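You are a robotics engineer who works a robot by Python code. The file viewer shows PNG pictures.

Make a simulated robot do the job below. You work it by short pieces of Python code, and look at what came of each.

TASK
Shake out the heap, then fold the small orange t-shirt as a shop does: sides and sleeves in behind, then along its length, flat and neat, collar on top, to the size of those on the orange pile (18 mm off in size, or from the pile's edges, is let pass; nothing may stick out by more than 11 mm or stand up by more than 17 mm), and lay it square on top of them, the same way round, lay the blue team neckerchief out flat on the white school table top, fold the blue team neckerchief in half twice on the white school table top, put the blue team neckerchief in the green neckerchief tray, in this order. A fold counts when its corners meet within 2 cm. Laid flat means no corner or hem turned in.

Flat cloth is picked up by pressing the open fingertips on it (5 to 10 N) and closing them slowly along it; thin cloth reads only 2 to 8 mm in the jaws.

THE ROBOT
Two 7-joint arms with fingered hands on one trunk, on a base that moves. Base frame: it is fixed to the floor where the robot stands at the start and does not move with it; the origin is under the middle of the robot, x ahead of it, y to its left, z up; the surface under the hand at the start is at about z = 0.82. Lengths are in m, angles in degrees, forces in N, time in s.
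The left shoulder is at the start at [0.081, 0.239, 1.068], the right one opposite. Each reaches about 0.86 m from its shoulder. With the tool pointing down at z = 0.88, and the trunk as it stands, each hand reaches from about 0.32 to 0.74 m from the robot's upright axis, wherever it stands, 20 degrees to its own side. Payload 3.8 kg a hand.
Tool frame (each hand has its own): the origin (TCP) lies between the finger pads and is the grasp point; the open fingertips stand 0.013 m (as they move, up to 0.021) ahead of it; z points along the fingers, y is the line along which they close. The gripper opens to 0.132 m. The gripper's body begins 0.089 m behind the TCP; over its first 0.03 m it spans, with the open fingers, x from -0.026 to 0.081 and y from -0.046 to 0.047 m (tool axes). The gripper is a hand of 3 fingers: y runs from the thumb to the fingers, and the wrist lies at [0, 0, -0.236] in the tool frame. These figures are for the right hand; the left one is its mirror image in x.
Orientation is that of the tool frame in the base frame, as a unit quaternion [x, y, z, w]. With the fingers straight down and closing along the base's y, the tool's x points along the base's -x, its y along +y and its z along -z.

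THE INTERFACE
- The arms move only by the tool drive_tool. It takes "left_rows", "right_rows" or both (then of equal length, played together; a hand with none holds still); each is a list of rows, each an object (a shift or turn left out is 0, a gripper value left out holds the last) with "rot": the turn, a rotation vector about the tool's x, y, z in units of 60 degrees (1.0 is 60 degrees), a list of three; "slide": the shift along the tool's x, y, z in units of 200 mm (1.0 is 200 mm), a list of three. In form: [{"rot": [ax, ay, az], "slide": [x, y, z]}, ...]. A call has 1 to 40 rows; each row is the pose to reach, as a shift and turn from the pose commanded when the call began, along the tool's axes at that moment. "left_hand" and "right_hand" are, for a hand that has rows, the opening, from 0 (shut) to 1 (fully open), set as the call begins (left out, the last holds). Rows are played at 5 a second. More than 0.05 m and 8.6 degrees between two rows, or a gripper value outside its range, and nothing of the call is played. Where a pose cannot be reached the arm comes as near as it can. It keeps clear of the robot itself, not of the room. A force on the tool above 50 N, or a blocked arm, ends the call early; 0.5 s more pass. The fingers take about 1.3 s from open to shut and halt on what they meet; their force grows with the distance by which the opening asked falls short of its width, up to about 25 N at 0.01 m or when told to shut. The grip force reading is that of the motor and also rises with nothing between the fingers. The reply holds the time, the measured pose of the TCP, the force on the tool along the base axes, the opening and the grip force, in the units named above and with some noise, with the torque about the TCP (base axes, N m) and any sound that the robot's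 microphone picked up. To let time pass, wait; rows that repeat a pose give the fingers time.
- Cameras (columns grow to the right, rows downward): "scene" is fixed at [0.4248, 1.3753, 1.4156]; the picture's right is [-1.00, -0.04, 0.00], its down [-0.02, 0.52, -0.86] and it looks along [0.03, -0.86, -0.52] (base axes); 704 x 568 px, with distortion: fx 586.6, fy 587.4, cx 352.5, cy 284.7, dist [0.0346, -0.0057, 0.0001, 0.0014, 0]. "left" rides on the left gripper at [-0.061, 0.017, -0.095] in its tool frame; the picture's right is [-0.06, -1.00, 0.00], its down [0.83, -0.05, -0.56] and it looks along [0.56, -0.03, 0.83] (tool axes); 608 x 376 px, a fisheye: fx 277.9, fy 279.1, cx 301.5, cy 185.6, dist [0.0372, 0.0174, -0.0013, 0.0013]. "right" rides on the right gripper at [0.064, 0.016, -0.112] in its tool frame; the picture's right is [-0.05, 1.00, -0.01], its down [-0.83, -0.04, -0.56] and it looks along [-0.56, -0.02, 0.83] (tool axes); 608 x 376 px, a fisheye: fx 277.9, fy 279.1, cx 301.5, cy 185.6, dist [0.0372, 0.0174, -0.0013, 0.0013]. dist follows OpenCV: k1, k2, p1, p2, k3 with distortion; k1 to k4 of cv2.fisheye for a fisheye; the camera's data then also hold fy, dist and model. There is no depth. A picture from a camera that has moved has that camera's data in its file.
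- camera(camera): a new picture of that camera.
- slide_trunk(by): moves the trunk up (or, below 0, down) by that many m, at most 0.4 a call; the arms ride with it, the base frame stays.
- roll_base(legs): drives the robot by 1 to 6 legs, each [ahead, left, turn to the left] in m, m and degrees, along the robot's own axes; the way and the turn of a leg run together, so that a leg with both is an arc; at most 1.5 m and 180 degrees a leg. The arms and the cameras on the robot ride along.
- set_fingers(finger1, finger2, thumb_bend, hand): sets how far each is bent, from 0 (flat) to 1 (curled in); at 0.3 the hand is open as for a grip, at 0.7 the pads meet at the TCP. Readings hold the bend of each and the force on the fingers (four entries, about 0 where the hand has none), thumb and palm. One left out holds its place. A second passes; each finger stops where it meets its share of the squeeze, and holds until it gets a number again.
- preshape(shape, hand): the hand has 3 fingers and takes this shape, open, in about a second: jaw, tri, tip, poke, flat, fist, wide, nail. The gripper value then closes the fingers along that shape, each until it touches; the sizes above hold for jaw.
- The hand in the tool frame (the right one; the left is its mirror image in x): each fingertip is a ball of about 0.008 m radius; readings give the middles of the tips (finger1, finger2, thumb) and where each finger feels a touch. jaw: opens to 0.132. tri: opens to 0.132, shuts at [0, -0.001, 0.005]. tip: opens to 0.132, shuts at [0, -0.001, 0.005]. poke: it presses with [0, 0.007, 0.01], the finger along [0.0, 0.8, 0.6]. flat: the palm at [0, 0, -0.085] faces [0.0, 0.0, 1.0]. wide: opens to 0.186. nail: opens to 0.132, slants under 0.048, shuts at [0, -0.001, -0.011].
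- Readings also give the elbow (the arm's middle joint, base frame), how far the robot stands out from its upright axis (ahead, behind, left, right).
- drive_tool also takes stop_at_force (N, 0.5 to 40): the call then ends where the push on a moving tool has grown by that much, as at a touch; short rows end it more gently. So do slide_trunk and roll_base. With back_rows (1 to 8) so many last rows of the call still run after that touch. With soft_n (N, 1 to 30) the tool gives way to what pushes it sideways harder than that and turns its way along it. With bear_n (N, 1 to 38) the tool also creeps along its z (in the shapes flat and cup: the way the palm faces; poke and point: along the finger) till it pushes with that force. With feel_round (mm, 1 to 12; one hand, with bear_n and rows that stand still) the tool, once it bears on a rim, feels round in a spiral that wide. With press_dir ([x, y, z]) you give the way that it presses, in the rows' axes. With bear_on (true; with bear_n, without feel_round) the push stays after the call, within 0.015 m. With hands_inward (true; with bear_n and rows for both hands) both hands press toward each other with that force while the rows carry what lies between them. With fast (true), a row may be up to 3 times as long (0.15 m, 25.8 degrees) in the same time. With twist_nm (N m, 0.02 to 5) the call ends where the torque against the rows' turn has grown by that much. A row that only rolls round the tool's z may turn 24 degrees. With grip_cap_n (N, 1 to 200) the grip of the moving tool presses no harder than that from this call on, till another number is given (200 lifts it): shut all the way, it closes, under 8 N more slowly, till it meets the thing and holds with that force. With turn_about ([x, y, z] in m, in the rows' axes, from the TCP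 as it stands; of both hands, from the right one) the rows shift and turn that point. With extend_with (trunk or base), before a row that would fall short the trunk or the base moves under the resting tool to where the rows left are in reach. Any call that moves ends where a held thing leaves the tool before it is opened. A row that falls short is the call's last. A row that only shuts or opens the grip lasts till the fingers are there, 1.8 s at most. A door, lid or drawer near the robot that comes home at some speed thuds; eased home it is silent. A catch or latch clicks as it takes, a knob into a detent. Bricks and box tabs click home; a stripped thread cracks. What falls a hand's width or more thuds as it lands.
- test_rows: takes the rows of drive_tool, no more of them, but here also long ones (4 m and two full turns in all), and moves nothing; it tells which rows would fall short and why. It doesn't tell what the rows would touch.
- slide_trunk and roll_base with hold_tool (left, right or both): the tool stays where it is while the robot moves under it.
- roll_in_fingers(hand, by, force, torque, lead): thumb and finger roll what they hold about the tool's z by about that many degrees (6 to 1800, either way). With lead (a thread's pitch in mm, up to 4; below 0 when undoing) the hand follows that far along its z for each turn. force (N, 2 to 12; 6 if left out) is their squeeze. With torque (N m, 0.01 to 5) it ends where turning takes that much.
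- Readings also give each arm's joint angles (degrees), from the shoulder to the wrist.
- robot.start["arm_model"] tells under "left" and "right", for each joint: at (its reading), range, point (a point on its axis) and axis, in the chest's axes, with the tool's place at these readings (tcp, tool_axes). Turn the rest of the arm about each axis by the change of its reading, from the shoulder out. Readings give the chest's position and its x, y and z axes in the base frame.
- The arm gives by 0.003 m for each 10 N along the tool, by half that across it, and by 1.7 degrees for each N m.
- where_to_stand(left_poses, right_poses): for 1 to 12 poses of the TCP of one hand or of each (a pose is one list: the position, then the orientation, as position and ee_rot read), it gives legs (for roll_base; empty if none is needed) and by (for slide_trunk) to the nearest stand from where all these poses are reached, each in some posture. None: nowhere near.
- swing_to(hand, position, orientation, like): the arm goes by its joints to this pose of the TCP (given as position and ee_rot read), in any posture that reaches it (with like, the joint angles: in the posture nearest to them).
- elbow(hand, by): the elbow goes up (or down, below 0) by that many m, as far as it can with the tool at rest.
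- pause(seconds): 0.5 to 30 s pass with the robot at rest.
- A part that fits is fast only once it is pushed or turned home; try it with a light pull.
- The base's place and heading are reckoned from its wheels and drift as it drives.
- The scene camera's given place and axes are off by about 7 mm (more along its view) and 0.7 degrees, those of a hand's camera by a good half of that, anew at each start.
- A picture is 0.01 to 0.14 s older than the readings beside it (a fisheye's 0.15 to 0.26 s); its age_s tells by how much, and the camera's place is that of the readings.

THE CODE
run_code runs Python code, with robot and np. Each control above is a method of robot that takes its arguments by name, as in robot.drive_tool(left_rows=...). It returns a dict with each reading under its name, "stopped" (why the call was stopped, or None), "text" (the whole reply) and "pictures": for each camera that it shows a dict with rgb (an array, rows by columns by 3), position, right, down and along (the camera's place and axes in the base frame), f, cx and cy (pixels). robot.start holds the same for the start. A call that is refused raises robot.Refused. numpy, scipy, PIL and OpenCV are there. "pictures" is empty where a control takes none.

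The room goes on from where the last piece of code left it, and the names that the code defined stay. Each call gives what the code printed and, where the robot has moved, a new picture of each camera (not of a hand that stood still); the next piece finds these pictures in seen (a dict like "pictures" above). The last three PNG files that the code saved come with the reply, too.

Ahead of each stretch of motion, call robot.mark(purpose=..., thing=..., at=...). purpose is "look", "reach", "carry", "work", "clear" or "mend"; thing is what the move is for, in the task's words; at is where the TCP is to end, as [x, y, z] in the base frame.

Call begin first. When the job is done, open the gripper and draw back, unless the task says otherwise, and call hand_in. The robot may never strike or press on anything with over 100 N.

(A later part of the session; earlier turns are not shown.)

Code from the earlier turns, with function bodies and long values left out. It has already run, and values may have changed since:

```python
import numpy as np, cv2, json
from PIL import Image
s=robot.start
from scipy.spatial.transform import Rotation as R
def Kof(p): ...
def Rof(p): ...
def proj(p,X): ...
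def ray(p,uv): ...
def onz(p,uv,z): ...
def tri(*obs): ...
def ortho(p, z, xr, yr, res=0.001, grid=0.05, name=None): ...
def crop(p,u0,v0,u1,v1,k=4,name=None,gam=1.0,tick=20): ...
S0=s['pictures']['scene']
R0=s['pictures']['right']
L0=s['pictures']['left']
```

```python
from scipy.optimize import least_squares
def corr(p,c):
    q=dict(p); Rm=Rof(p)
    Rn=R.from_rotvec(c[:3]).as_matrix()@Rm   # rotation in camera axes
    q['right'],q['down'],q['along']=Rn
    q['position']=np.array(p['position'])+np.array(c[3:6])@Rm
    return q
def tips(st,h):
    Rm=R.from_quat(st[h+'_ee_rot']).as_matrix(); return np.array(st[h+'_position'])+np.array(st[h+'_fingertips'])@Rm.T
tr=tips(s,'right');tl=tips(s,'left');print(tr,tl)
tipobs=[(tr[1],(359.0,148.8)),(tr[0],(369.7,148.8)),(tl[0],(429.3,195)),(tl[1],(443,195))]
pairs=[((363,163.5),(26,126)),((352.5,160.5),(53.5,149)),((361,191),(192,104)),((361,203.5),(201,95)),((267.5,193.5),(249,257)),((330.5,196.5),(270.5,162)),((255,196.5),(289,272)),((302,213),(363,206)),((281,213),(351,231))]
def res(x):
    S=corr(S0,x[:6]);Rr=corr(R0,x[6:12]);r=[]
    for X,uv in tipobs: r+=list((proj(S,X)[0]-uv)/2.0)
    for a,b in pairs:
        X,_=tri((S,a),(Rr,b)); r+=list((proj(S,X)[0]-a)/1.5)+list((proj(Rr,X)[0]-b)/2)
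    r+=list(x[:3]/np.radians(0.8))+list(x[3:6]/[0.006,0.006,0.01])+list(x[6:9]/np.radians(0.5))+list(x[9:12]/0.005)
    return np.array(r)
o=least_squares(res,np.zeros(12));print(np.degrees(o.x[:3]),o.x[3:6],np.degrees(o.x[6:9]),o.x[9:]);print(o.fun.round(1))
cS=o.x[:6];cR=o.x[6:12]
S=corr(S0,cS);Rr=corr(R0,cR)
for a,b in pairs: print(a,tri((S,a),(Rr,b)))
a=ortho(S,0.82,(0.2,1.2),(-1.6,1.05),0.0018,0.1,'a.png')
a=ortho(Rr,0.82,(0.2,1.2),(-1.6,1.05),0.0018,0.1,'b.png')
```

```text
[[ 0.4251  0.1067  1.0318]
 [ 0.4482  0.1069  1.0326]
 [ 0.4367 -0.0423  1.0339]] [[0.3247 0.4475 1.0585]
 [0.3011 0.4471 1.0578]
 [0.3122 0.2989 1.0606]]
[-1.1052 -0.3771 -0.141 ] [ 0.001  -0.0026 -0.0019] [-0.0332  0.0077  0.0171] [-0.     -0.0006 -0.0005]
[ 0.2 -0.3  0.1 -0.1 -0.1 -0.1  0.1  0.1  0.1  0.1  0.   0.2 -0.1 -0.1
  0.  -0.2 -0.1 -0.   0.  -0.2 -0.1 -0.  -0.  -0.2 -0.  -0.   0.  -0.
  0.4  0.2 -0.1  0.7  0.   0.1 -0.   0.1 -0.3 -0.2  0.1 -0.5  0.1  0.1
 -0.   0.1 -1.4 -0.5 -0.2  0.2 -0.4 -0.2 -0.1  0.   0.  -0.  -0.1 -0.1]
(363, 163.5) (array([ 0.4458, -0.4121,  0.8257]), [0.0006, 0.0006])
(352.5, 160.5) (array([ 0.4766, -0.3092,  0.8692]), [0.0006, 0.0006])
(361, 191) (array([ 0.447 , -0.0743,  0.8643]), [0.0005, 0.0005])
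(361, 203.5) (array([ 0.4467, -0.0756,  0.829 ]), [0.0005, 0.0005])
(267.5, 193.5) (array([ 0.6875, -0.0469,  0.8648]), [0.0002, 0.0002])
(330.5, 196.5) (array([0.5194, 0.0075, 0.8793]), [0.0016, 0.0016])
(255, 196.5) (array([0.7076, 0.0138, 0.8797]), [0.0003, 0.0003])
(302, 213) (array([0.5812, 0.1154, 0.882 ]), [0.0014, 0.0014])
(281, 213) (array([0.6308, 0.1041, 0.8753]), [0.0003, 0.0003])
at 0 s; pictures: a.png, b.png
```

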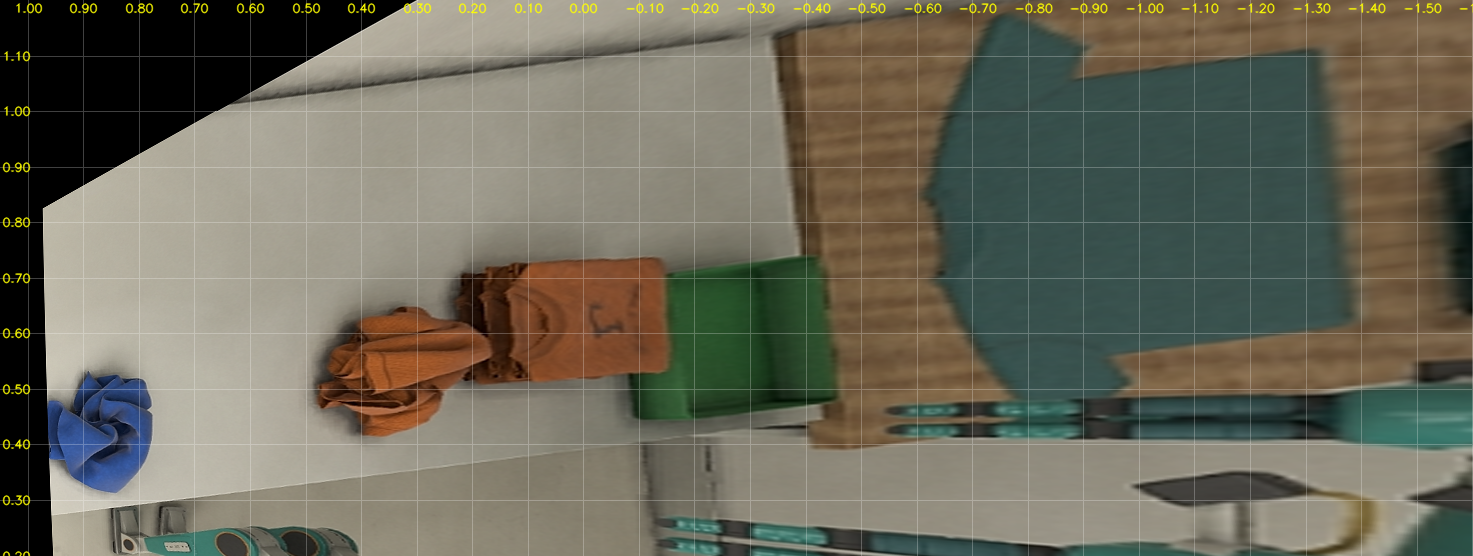

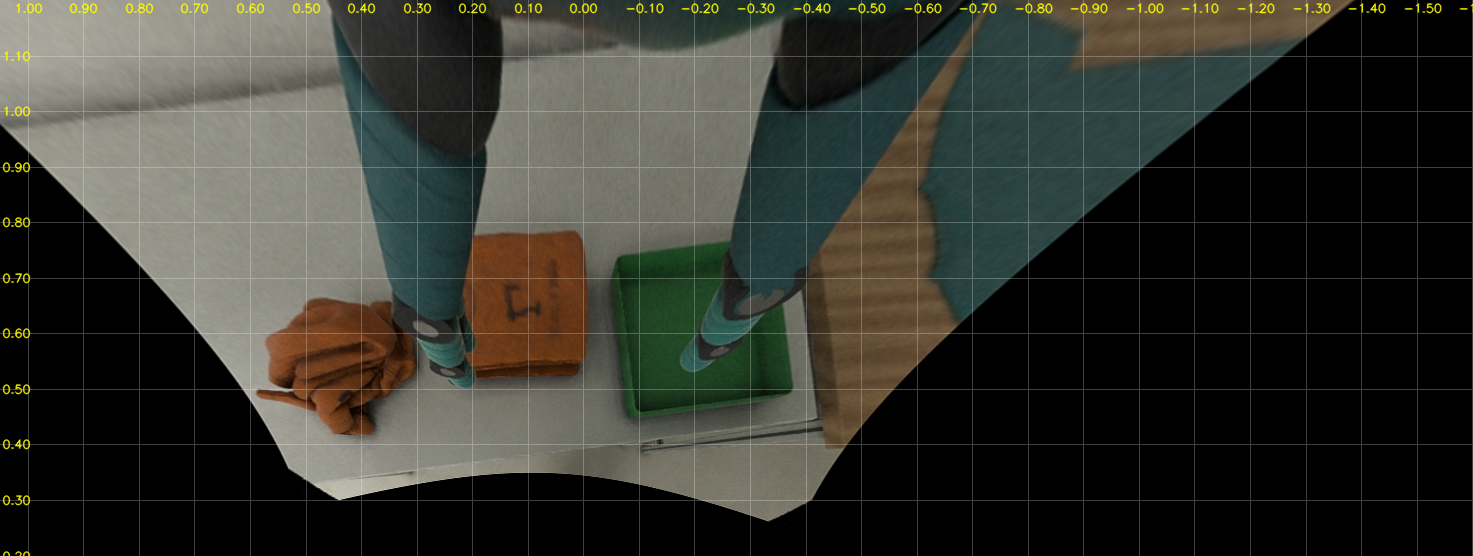

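```python
a=ortho(S,0.879,(0.45,0.78),(-0.05,0.32),0.0005,0.05)
b=ortho(Rr,0.879,(0.45,0.78),(-0.05,0.32),0.0005,0.05)
Image.fromarray((255*(np.hstack([a,b])/255.)**0.75).astype(np.uint8)).save('a.png')
# average several frames to cut noise
def avg(cam,n=6):
    ps=[robot.camera(camera=cam)['pictures'][cam] for _ in range(n)]
    p=dict(ps[-1]);p['rgb']=np.mean([q['rgb'].astype(float) for q in ps],0).round().astype(np.uint8);return p
Ra=corr(avg('right'),cR);Sa=corr(avg('scene'),cS)
crop(Ra,465,60,608,225,7,'b.png',0.7,10)
crop(Sa,250,235,385,332,9,'c.png',0.7,10)
```

```text
at 0 s; pictures: a.png, b.png, c.png
```

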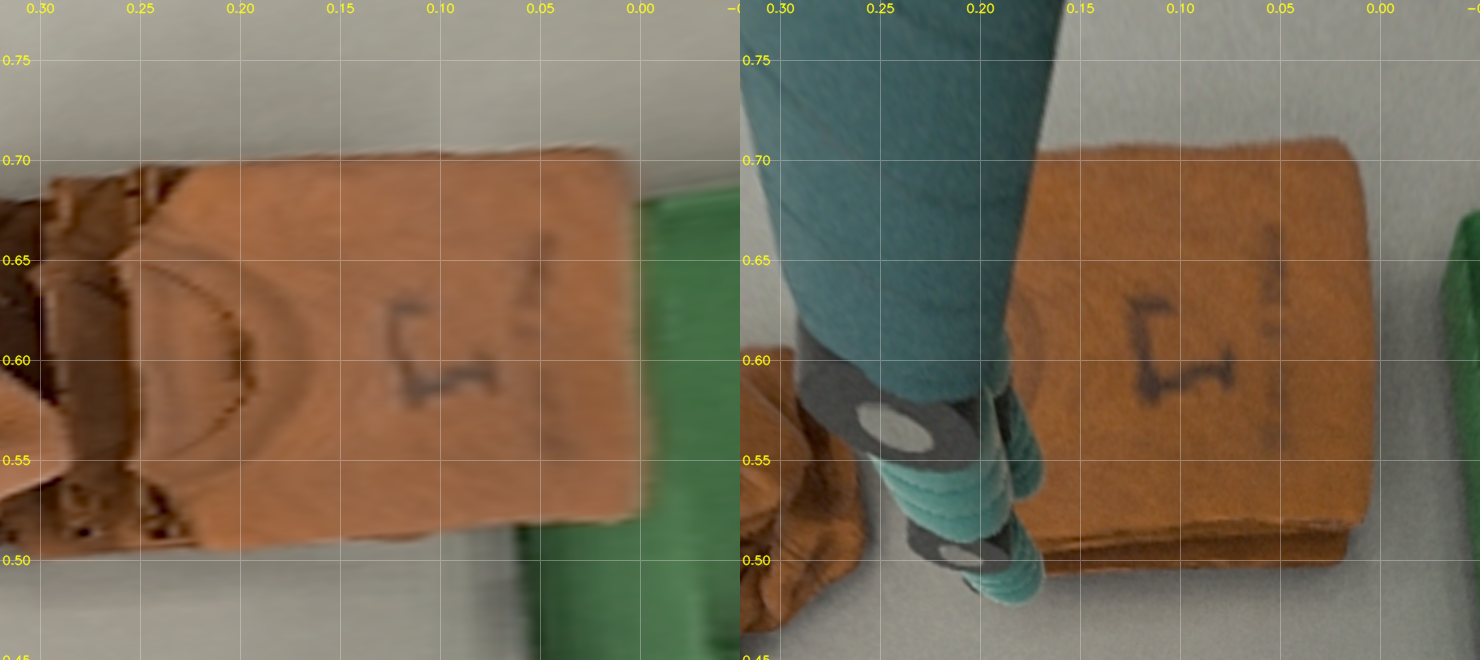

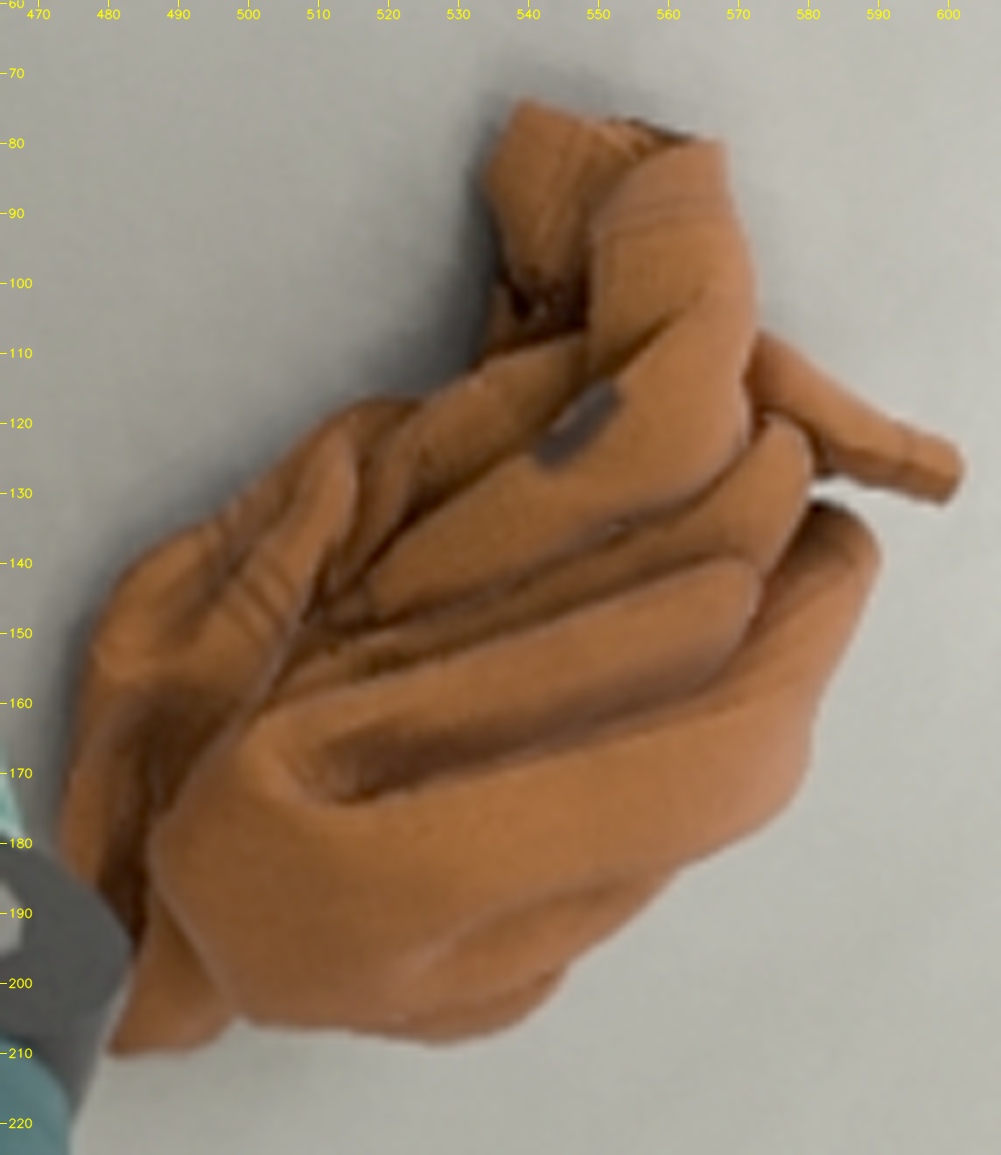

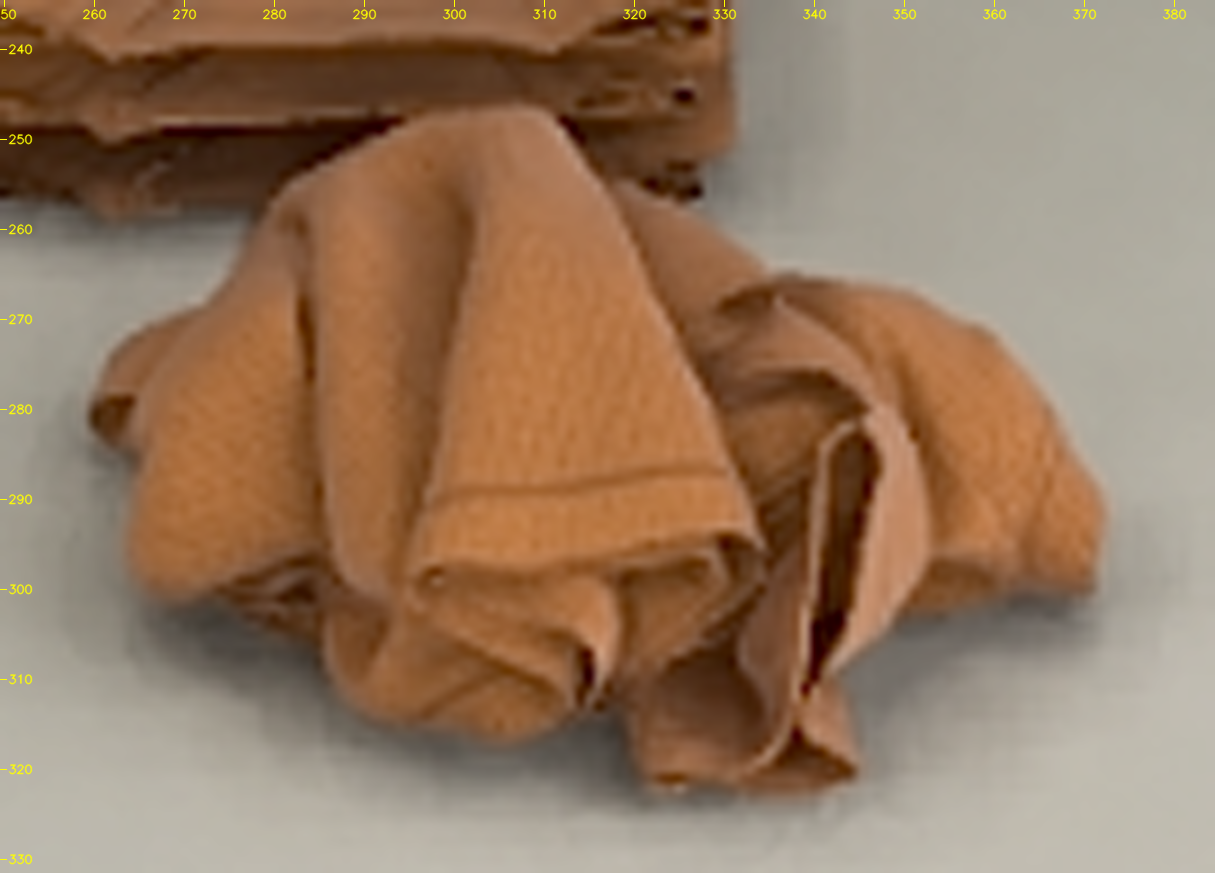

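```python
AM=s['arm_model']
def fk_chest(h,q):
    m=AM[h];Rt=np.eye(3);t=np.zeros(3);pts=[]
    for i in range(7):
        a=np.array(m['axis'][i]);p=np.array(m['point'][i])
        pts.append(Rt@p+t)
        Ri=R.from_rotvec(a/np.linalg.norm(a)*np.radians(q[i]-m['at'][i])).as_matrix()
        t=Rt@(p-Ri@p)+t;Rt=Rt@Ri
    return Rt@np.array(m['tcp'])+t,Rt@np.array(m['tool_axes']).T,np.array(pts)
def chest(st): return np.array(st['chest position']),np.array(st['chest axes']).T
def fk(h,q,ch):
    p,Rm,pts=fk_chest(h,q);return ch[0]+ch[1]@p,ch[1]@Rm,ch[0]+pts@ch[1].T
def ik(h,P,Rm,ch,q0,w=0.002,mar=3):
    rg=np.array(AM[h]['range']);q0=np.clip(q0,rg[:,0]+mar+.1,rg[:,1]-mar-.1)
    def f(q):
        p,r,_=fk(h,q,ch)
        return np.r_[(p-P)*100,R.from_matrix(r@Rm.T).as_rotvec()*20,w*(q-q0)]
    o=least_squares(f,q0,bounds=(rg[:,0]+mar,rg[:,1]-mar),max_nfev=60)
    return o.x,np.linalg.norm(o.fun[:3])/100,np.degrees(np.linalg.norm(o.fun[3:6])/20)
for h in('left','right'):
    p,r,pts=fk(h,s[h+'_joint angles'],chest(s));print(h,p,s[h+'_position'],R.from_matrix(r).as_quat());print(pts)
ST=dict(s)
def upd(r):
    for k,v in r.items():
        if k not in('pictures','text'): ST[k]=v
    return r
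def pose(h): return np.array(ST[h+'_position'],float),R.from_quat(ST[h+'_ee_rot']).as_matrix()
def Rz(a): return R.from_euler('z',a,degrees=True).as_matrix()
def Rax(v,a): v=np.array(v,float);return R.from_rotvec(v/np.linalg.norm(v)*np.radians(a)).as_matrix()
DOWN=np.diag([-1.,1,-1])
def ori(h,az,tilt=0,tdir=None):
    # az: the horizontal direction in which the hand camera looks; tilt: fingers lean toward tdir (default az)
    M=Rz(az)@(DOWN if h=='right' else Rz(180)@DOWN)
    if tilt:
        td=np.radians(az if tdir is None else tdir)
        M=Rax([np.sin(td),-np.cos(td),0],tilt)@M
    return M
print(ori('right',0,30)[:,2],ori('left',0))
print('flap',[tri((Sa,a),(Ra,b)) for a,b in [((344.5,321),(601,125)),((322,321),(598,131)),((346,281),(601,127)),((346,281),(574,108)),((338,311),(601,127))]])
print('top hem',[tri((Sa,a),(Ra,b)) for a,b in [((334,296),(587,134)),((334,296),(571,140)),((296,298),(580,170)),((296,298),(572,143)),((303,247),(495,175))]])
```

```text
left [0.312  0.3733 1.0636] [0.3122, 0.3735, 1.0638] [ 0.0017  1.     -0.0016 -0.0009]
[[0.0589 0.1739 1.0651]
 [0.0814 0.2391 1.0676]
 [0.06   0.314  1.125 ]
 [0.0373 0.4874 1.2705]
 [0.1312 0.4639 1.2944]
 [0.3124 0.3741 1.2999]
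 [0.3124 0.3738 1.2449]]
right [0.4366 0.0323 1.037 ] [0.4365, 0.0327, 1.0375] [ 0.0006  1.     -0.0041 -0.    ]
[[ 0.0589 -0.1739  1.0651]
 [ 0.0877 -0.2336  1.0841]
 [ 0.1832 -0.2415  1.0977]
 [ 0.4062 -0.2329  1.1422]
 [ 0.4358 -0.1489  1.1871]
 [ 0.4366  0.0342  1.2733]
 [ 0.4367  0.0337  1.2183]]
[ 0.5    0.    -0.866] [[ 1. -0.  0.]
 [-0. -1.  0.]
 [ 0.  0. -1.]]
flap [(array([0.469 , 0.5241, 0.8555]), [0.0054, 0.0054]), (array([0.4947, 0.5286, 0.8538]), [0.0082, 0.0082]), (array([0.4632, 0.4597, 0.8973]), [0.0004, 0.0004]), (array([0.4569, 0.4187, 0.8721]), [0.0087, 0.0087]), (array([0.475 , 0.5109, 0.8659]), [0.0007, 0.0007])]
top hem [(array([0.485 , 0.4702, 0.8719]), [0.0001, 0.0001]), (array([0.4932, 0.4485, 0.8613]), [0.0071, 0.0071]), (array([0.5491, 0.4874, 0.8755]), [0.0028, 0.0028]), (array([0.5327, 0.4704, 0.8576]), [0.0229, 0.0229]), (array([0.5532, 0.2984, 0.8808]), [0.0062, 0.0062])]
at 0 s; pictures: none, as the robot has not moved
```

```python
ch=chest(s)
rng=np.random.default_rng(0)
seeds=[np.array(s['right_joint angles']),np.array([60,60,-30,90,60,-80,0.]),np.array([90,80,-40,90,20,-80,0.]),np.array([68.6,137,-22,121,-44,91,0.])]
def best_ik(h,P,M,ch,seeds):
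    b=None
    for q0 in seeds:
        q,e,a=ik(h,np.array(P),M,ch,q0)
        if b is None or e+a*.003<b[1]+b[2]*.003-1e-4: b=(q,e,a)
        if b[1]<5e-4 and b[2]<.3: break
    return b
for y in(-0.3,-0.1,0.1,0.25):
    print('y',y)
    for x in(0.25,0.32,0.45,0.6,0.7,0.75):
        q,e,a=best_ik('right',[x,y,0.835],ori('right',0),ch,seeds)
        print('  ',x,q.round(0),round(e,3),round(a,1))
```

```text
y -0.3
   0.25 [-63. 109.  81. 141.  99. -73. -33.] 0.022 7.3
   0.32 [  9. 144.  -1. 141. -68.  38. 141.] 0.0 0.0
   0.45 [ 86.  87. -58. 118.  92. -85. -38.] 0.0 0.0
   0.6 [ 94.  66. -58.  79.  86. -93. -56.] 0.0 0.0
   0.7 [108.  43. -65.  28.  83. -91. -81.] 0.0 0.0
   0.75 [111.  35. -64.  11.  79. -84. -90.] 0.018 6.0
y -0.1
   0.25 [  88.   41.  -54.  141.   91. -112.   26.] 0.021 7.0
   0.32 [  92.   53.  -57.  140.   86. -101.   15.] 0.0 0.0
   0.45 [ 95.  53. -58. 114.  84. -99. -10.] 0.0 0.0
   0.6 [104.  43. -63.  74.  82. -95. -37.] 0.0 0.0
   0.7 [116.  18. -67.  11.  83. -89. -72.] 0.002 0.6
   0.75 [116.  18. -71.  11.  86. -82. -73.] 0.022 7.5
y 0.1
   0.25 [ 107.   13.  -69.  118.   83. -101.   35.] 0.0 0.0
   0.32 [ 107.   18.  -67.  109.   82. -100.   22.] 0.0 0.0
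   0.45 [109.  21. -67.  86.  82. -97.  -3.] 0.0 0.0
   0.6 [117.   7. -68.  33.  82. -91. -40.] 0.0 0.0
   0.7 [120.   2. -72.  11.  86. -78. -56.] 0.032 10.5
   0.75 [120.   4. -80.  11.  93. -71. -57.] 0.052 16.6
y 0.25
   0.25 [118.  -9. -70.  81.  83. -95.  23.] 0.0 0.0
   0.32 [118.  -6. -69.  72.  82. -94.  11.] 0.0 0.0
   0.45 [122.  -9. -68.  39.  83. -91. -17.] 0.0 0.0
   0.6 [126. -12. -83.  11.  99. -76. -41.] 0.035 11.5
   0.7 [122.  -8. -72.  11.  85. -66. -45.] 0.07 21.8
   0.75 [121.  -6. -70.  11.  82. -61. -47.] 0.092 26.9
at 0 s; pictures: none, as the robot has not moved
```

```python
robot.mark(purpose='reach',thing='small orange t-shirt (heap)',at=[0.49,0.58,1.04])
r=upd(robot.roll_base(legs=[[0.08,0.495,7.3]]))
print(r['text'])
```

```text
t: 4.8
left_position: [0.3184, 0.8988, 1.0641]
left_ee_rot: [-0.059, 0.998, -0.002, -0.001]
left_ft_force: [-0.1, -0.3, -0.6]
left_moment: [0.03, -0.01, -0.01]
left_gripper_width: 0.1319
left_finger_force: 0.0
left_shape: jaw
left_bend: [0.3, 0.3, 0.3]
left_finger forces: [0.0, 0.0, 0.1, 0.1, 0.0, 0.0]
left_fingertips: [[-0.0122, 0.0741, 0.005], [0.0114, 0.0736, 0.0057], [-0.0003, -0.0746, 0.0035]]
left_joint angles: [68.6, 137.1, -21.8, 121.7, -44.2, 91.6, -63.8]
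left_elbow: [0.032, 0.9789, 1.271]
right_position: [0.4837, 0.5758, 1.0373]
right_ee_rot: [-0.061, 0.998, -0.003, 0.0]
right_ft_force: [-0.2, 0.0, 0.2]
right_moment: [0.01, -0.03, 0.0]
right_gripper_width: 0.1319
right_finger_force: 0.0
right_shape: jaw
right_bend: [0.3, 0.3, 0.3]
right_finger forces: [0.1, 0.0, 0.1, 0.0, 0.1, 0.0]
right_fingertips: [[0.0114, 0.074, 0.0053], [-0.0117, 0.0742, 0.0045], [-0.0002, -0.075, 0.0041]]
right_joint angles: [122.5, 31.4, -50.6, 90.5, 99.2, -115.7, -0.2]
right_elbow: [0.4859, 0.309, 1.142]
trunk travel left (down, up): [-0.375, 0.107]
robot x, y, heading: [0.0528, 0.4922, 6.8]
stands out: [0.49, 0.28, 0.57, 0.31]
chest position: [0.0956, 0.4947, 1.0743]
chest axes: [[0.8861, 0.1101, -0.4503], [-0.1231, 0.9924, 0.0004], [0.4469, 0.0551, 0.8929]]
at 5 s; pictures: scene, right, left
```

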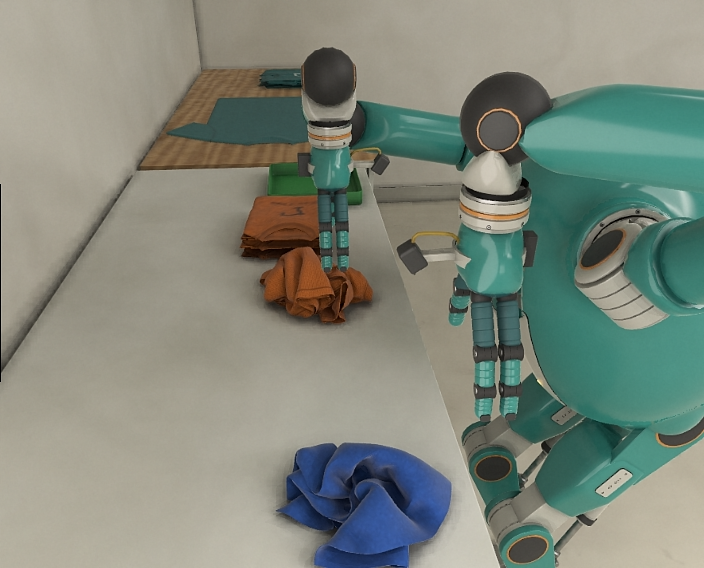

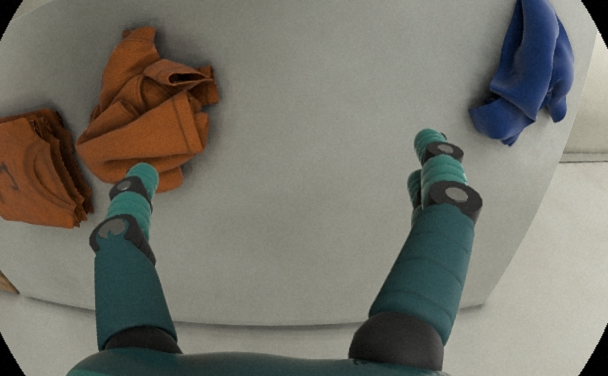

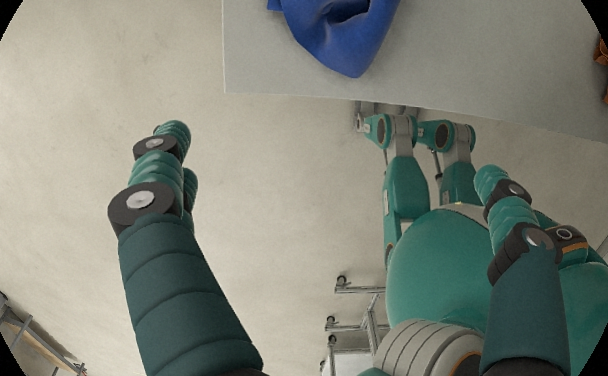

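```python
R1=corr(avg('right'),cR);S1=corr(avg('scene'),cS);L1=avg('left')
crop(R1,60,15,240,205,6,'a.png',0.7,10)
a=ortho(R1,0.823,(0.2,1.15),(0.0,1.2),0.001,0.1,'b.png')
tr1=tips(ST,'right');tl1=tips(ST,'left')
print(proj(S1,tr1),proj(S1,tl1))
Image.fromarray(np.hstack([crop(S1,300,230,370,300,8,None,0.7,10),crop(S1,460,365,530,435,8,None,0.7,10)])).save('c.png')
```

```text
[[340.2727 264.1878]
 [323.8392 264.4416]
 [326.4539 220.282 ]] [[480.6005 411.447 ]
 [506.3156 410.1668]
 [454.288  317.5492]]
at 5 s; pictures: a.png, b.png, c.png
```

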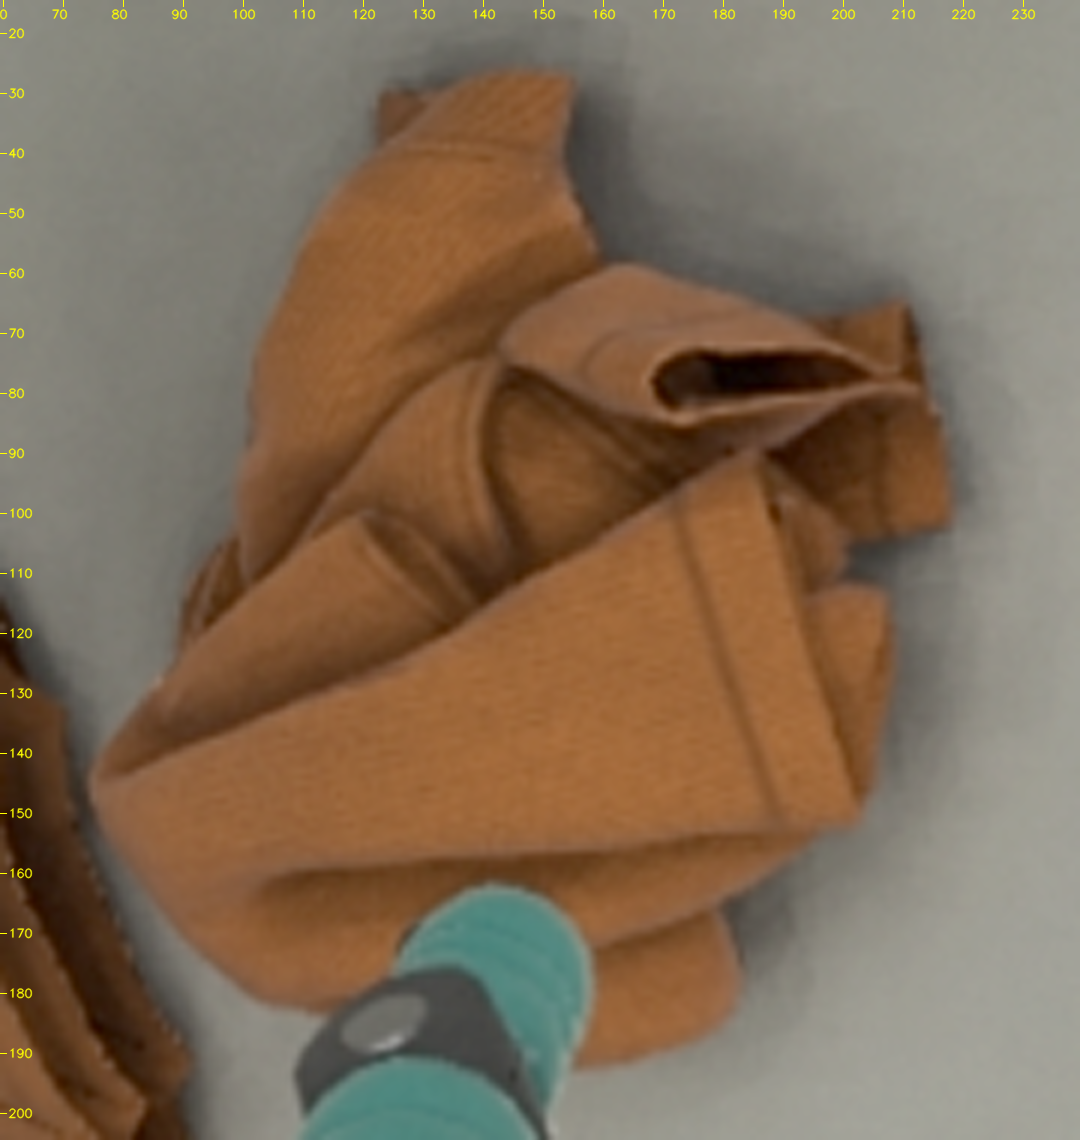

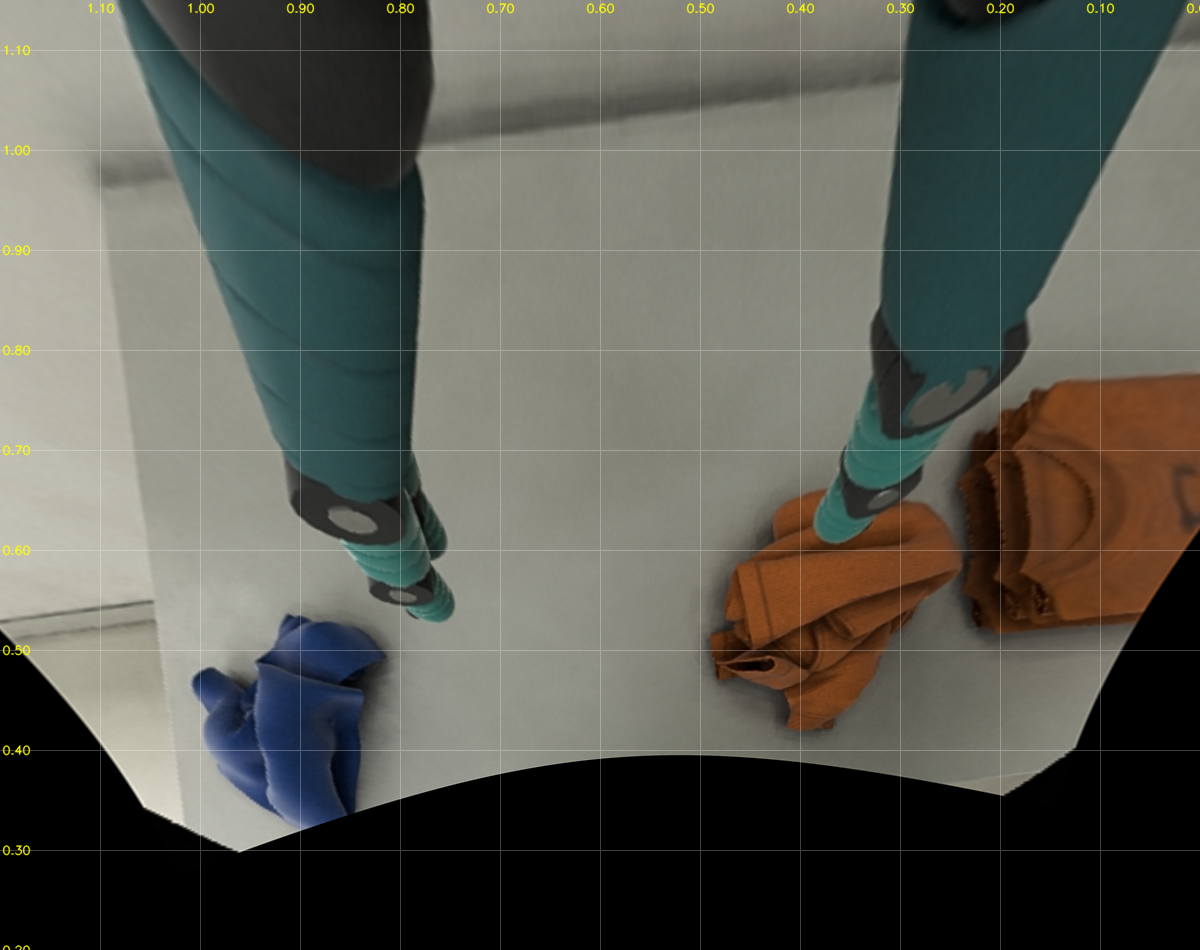

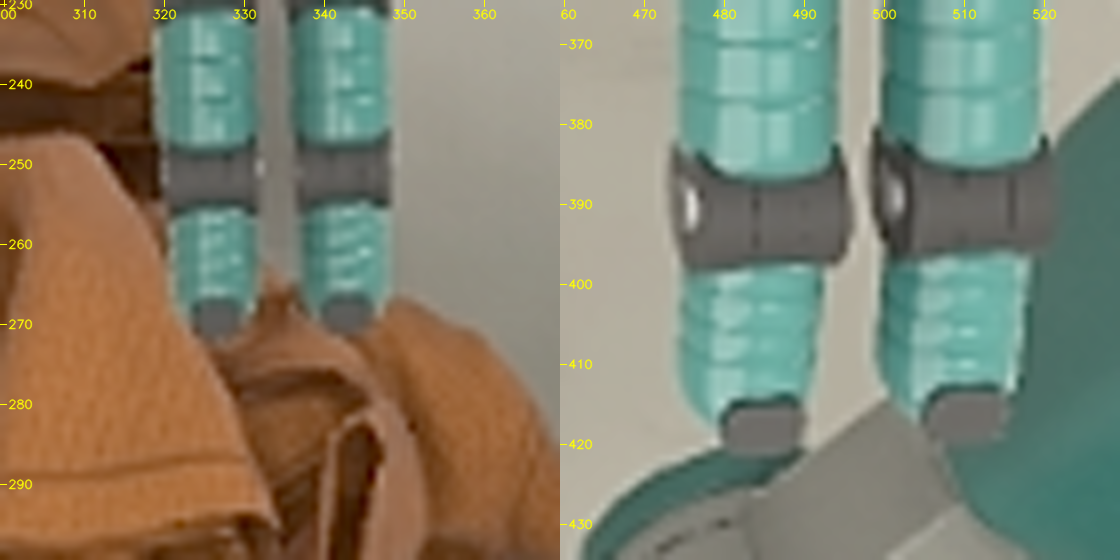

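```python
tipobs1=[(tr1[1],(326.3,266.2)),(tr1[0],(342.8,265.8)),(tl1[0],(484.5,413)),(tl1[1],(510,411.7))]
pairs1=[((345.5,281),(168,80)),((338.5,312),(207,78)),((344.5,321),(210,65)),((321,321),(217,102)),((334,295),(185,90)),((296,298),(203,150))]
def res1(x):
    S=corr(S0,x[:6]);Rr=corr(R0,x[6:12]);r=[]
    # base drift: x[12:15]
    def dr(X): 
        c=np.array([0.0528,0.4922,0]);return (X-c)@Rz(x[14]).T+c+[x[12],x[13],0]
    for X,uv in tipobs: r+=list((proj(S,X)[0]-uv)/1.5)
    for X,uv in tipobs1: r+=list((proj(S,dr(X))[0]-uv)/2.5)
    for a,b in pairs:
        X,_=tri((S,a),(Rr,b)); r+=list((proj(S,X)[0]-a)/1.5)+list((proj(Rr,X)[0]-b)/2)
    Rq=corr(R1raw,x[6:12]);Rq['position']=dr(Rq['position']);Rq['right'],Rq['down'],Rq['along']=Rof(Rq)@Rz(x[14]).T
    for a,b in pairs1:
        X,_=tri((S,a),(Rq,b)); r+=list((proj(S,X)[0]-a)/1.5)+list((proj(Rq,X)[0]-b)/2)
    r+=list(x[:3]/np.radians(0.8))+list(x[3:6]/[0.006,0.006,0.01])+list(x[6:9]/np.radians(0.5))+list(x[9:12]/0.005)+list(x[12:15]/[0.005,0.005,0.4])
    return np.array(r)
R1raw=avg('right',1)
o=least_squares(res1,np.zeros(15));print(np.degrees(o.x[:3]),o.x[3:6],np.degrees(o.x[6:9]),o.x[9:]);print(o.fun.round(1))
for a,b in pairs1: print(a,tri((S1,a),(R1,b)))
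print(tri((R1,(168,80)),(Ra,(601,127))),tri((R1,(185,90)),(Ra,(587,134))),tri((R1,(154,27)),(Ra,(567,80))),tri((R1,(123,30)),(Ra,(539,74))))
```

```text
[-1.0411 -0.372  -0.3219] [ 0.0005 -0.0043 -0.0029] [ 0.0106  0.0118 -0.0495] [ 0.0004 -0.0008 -0.0015 -0.0028  0.0014 -0.018 ]
[ 0.1 -0.3 -0.  -0.  -0.2 -0.   0.2  0.2 -0.1 -0.3 -0.1 -0.2  0.1  0.
  0.1  0.   0.1  0.1  0.   0.2 -0.1 -0.1  0.  -0.2 -0.1 -0.  -0.  -0.2
 -0.1 -0.  -0.  -0.1 -0.  -0.   0.   0.   0.4  0.2 -0.1  0.8  0.1  0.1
 -0.   0.2 -0.3 -0.2  0.1 -0.5  0.1  0.1 -0.   0.2 -0.4 -0.1  0.  -0.5
 -0.  -0.  -0.  -0.   0.1  0.  -0.   0.1 -0.2 -0.1  0.  -0.2  0.3  0.1
 -0.1  0.4 -0.  -0.   0.  -0.1 -1.3 -0.5 -0.4  0.1 -0.7 -0.3  0.   0.
 -0.1  0.1 -0.2 -0.3 -0.6  0.3 -0. ]
(345.5, 281) (array([0.4673, 0.4642, 0.901 ]), [0.0031, 0.0031])
(338.5, 312) (array([0.4783, 0.4859, 0.8486]), [0.0021, 0.0021])
(344.5, 321) (array([0.4676, 0.4832, 0.8275]), [0.0019, 0.0019])
(321, 321) (array([0.5103, 0.4919, 0.833 ]), [0.0027, 0.0027])
(334, 295) (array([0.4863, 0.469 , 0.8738]), [0.0013, 0.0013])
(296, 298) (array([0.5537, 0.4847, 0.8764]), [0.0021, 0.0021])
(array([0.4673, 0.4621, 0.8967]), [0.0041, 0.0041]) (array([0.4862, 0.4688, 0.8732]), [0.0015, 0.0015]) (array([0.4191, 0.4223, 0.8418]), [0.0025, 0.0025]) (array([0.419 , 0.3736, 0.8307]), [0.0024, 0.0024])
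at 5 s; pictures: none, as the robot has not moved
```

```python
from scipy.spatial.transform import Slerp
cS=o.x[:6].copy();cR=o.x[6:12].copy();cL=np.zeros(6);drift=np.array([-0.0028,0.0014,0])
def cam(name,n=4):
    p=avg(name,n)
    if name=='scene':
        p=corr(p,cS);p['position']=p['position']-drift;return p
    return corr(p,cR if name=='right' else cL)
CMD={'left':None,'right':None}
def cur(h): return CMD[h] if CMD[h] is not None else pose(h)
def dense(p0,M0,wps,round_=0.0):
    P=[np.array(p0,float)]+[np.array(w[0],float) for w in wps];Ms=[M0]
    for w in wps: Ms.append(Ms[-1] if len(w)<2 or w[1] is None else w[1])
    return P,Ms
def seglen(P,Ms,step,astep):
    return np.array([max(np.linalg.norm(P[i+1]-P[i])/step,np.degrees(R.from_matrix(Ms[i+1]@Ms[i].T).magnitude())/astep) for i in range(len(P)-1)])
def sample(P,Ms,L,ts):
    c=np.r_[0,np.cumsum(L)];out=[]
    for t in ts:
        i=min(np.searchsorted(c,t,side='right')-1,len(L)-1);f=min(1,(t-c[i])/max(L[i],1e-9))
        dR=R.from_matrix(Ms[i+1]@Ms[i].T).as_rotvec()
        out.append((P[i]+(P[i+1]-P[i])*f,R.from_rotvec(dR*f).as_matrix()@Ms[i]))
    return out
def plan(W,step=0.04,astep=7.5):
    D={h:dense(*cur(h),w) for h,w in W.items()}
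    Ls={h:seglen(*D[h],step,astep) for h in D}
    if len(set(len(l) for l in Ls.values()))==1:
        L=np.maximum(np.max(list(Ls.values()),0),1e-6);n=max(1,int(np.ceil(L.sum()-1e-6)))
        return {h:sample(*D[h],L,L.sum()*np.arange(1,n+1)/n) for h in D}
    n=max(1,int(np.ceil(max(l.sum() for l in Ls.values()))))
    return {h:sample(*D[h],np.maximum(Ls[h],1e-6),Ls[h].sum()*np.arange(1,n+1)/n) for h in D}
def torows(h,seq):
    p0,M0=cur(h)
    return [{'rot':(np.degrees(R.from_matrix(M0.T@M).as_rotvec())/60).tolist(),'slide':((M0.T@(p-p0))/0.2).tolist()} for p,M in seq]
def show(r=None,hs=('left','right')):
    if r is not None and r.get('stopped'): print('STOPPED:',r['stopped'])
    for h in hs:
        p,M=pose(h);print(h,p,'z',M[:,2].round(2),'y',M[:,1].round(2),'w',ST[h+'_gripper_width'],'gf',ST[h+'_finger_force'],'F',ST[h+'_ft_force'],'q',ST[h+'_joint angles'])
def extra(r):
    keys=('t:','left_','right_','trunk travel','robot x','stands out','chest ')
    for l in r['text'].split('\n'):
        if not l.startswith(keys): print('  >',l)
def play(seqs,hands={},quiet=False,**kw):
    n=len(next(iter(seqs.values())));r=None
    for i in range(0,n,40):
        a={h+'_rows':torows(h,q[i:i+40]) for h,q in seqs.items()}
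        if i==0: a.update({h+'_hand':float(np.clip(v/0.132,0,1)) for h,v in hands.items()})
        r=upd(robot.drive_tool(**a,**kw))
        for h,q in seqs.items():
            e=q[min(i+39,n-1)];p,M=pose(h)
            ok=(not r.get('stopped')) and 'bear_n' not in kw and np.linalg.norm(e[0]-p)<0.006 and np.degrees(R.from_matrix(e[1]@M.T).magnitude())<2
            CMD[h]=e if ok else None
            if not ok and not r.get('stopped') and 'bear_n' not in kw: print('off target',h,e[0]-p,np.degrees(R.from_matrix(e[1]@M.T).magnitude()))
        extra(r)
        if r.get('stopped'): break
    if not quiet: show(r,list(seqs))
    return r
def go(W,hands={},step=0.04,astep=7.5,hold=0,**kw):
    q=plan(W,step,astep)
    for h in q: q[h]+=[q[h][-1]]*hold
    return play(q,hands,**kw)
def test(W,step=0.15,astep=25):
    q=plan(W,step,astep);r=robot.test_rows(**{h+'_rows':torows(h,v) for h,v in q.items()});print(r['text']);return r
def ikpath(h,wps,q0=None,ch=None):
    q=np.array(ST[h+'_joint angles']) if q0 is None else q0;ch=ch or chest(ST)
    for w in wps:
        q,e,a=ik(h,np.array(w[0]),w[1],ch,q);print(np.round(w[0],3),q.round(0),round(e,3),round(a,1))
    return q
G=np.array([0.464,0.467,0.889])
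W=[(G+[0,0,0.06],ori('right',-90)),(G,ori('right',-90)),([0.5,0.5,1.15],ori('right',-90,25,90)),([0.53,0.5,1.46],ori('right',-90,70,90))]
ikpath('right',W);test({'right':W});
```

```text
[0.464 0.467 0.949] [ 112.   53.  -57.  118.  102. -103.   99.] 0.0 0.0
[0.464 0.467 0.889] [106.  53. -62. 121.  94. -98.  99.] 0.0 0.0
[0.5  0.5  1.15] [ 123.   57.  -40.   98.  114. -102.   88.] 0.0 0.0
[0.53 0.5  1.46] [142.  52. -27.  55. 118. -92.  76.] 0.0 0.0
every row is in reach
right fingertips at the last pose, as now bent (base frame): [[0.604, 0.51, 1.47], [0.604, 0.502, 1.447], [0.455, 0.505, 1.459]]
at 5 s; pictures: scene
```

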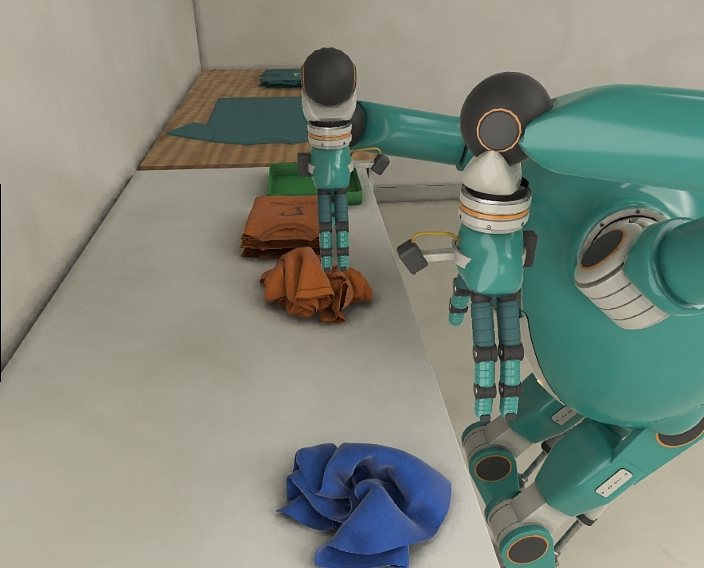

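```python
robot.mark(purpose='reach',thing='sleeve of the small orange t-shirt',at=G.tolist())
r=go({'right':[(G+[0,0,0.04],ori('right',-90))]},{'right':0.04})
print(ST['right_fingertips'])
R2=cam('right');S2=cam('scene')
crop(R2,150,60,450,300,4,'a.png',0.7,20)
crop(S2,260,200,400,330,7,'b.png',0.7,10)
print(proj(S2,tips(ST,'right')),proj(R2,tips(ST,'right')),proj(R2,[[0.467,0.463,0.899],G]))
```

```text
> right joints allow a turn about the tool's z of: [80.0, -270.0]
right [0.4641 0.4671 0.9296] z [ 0.  0. -1.] y [1. 0. 0.] w 0.0389 gf 0.2 F [1.8, -5.2, -0.4] q [121.9, 57.8, -73.5, 119.6, 104.8, -89.9, 96.4]
[[0.0117, 0.0276, 0.0058], [-0.0124, 0.0285, 0.0048], [0.001, -0.0283, 0.0044]]
[[331.3095 273.7966]
 [331.6206 266.7377]
 [363.3855 270.5659]] [[361.8705 151.1017]
 [360.7387 195.0592]
 [244.002  177.671 ]] [[308.1737 158.0113]
 [302.3798 144.1391]]
at 8 s; pictures: scene, right, a.png, b.png
```

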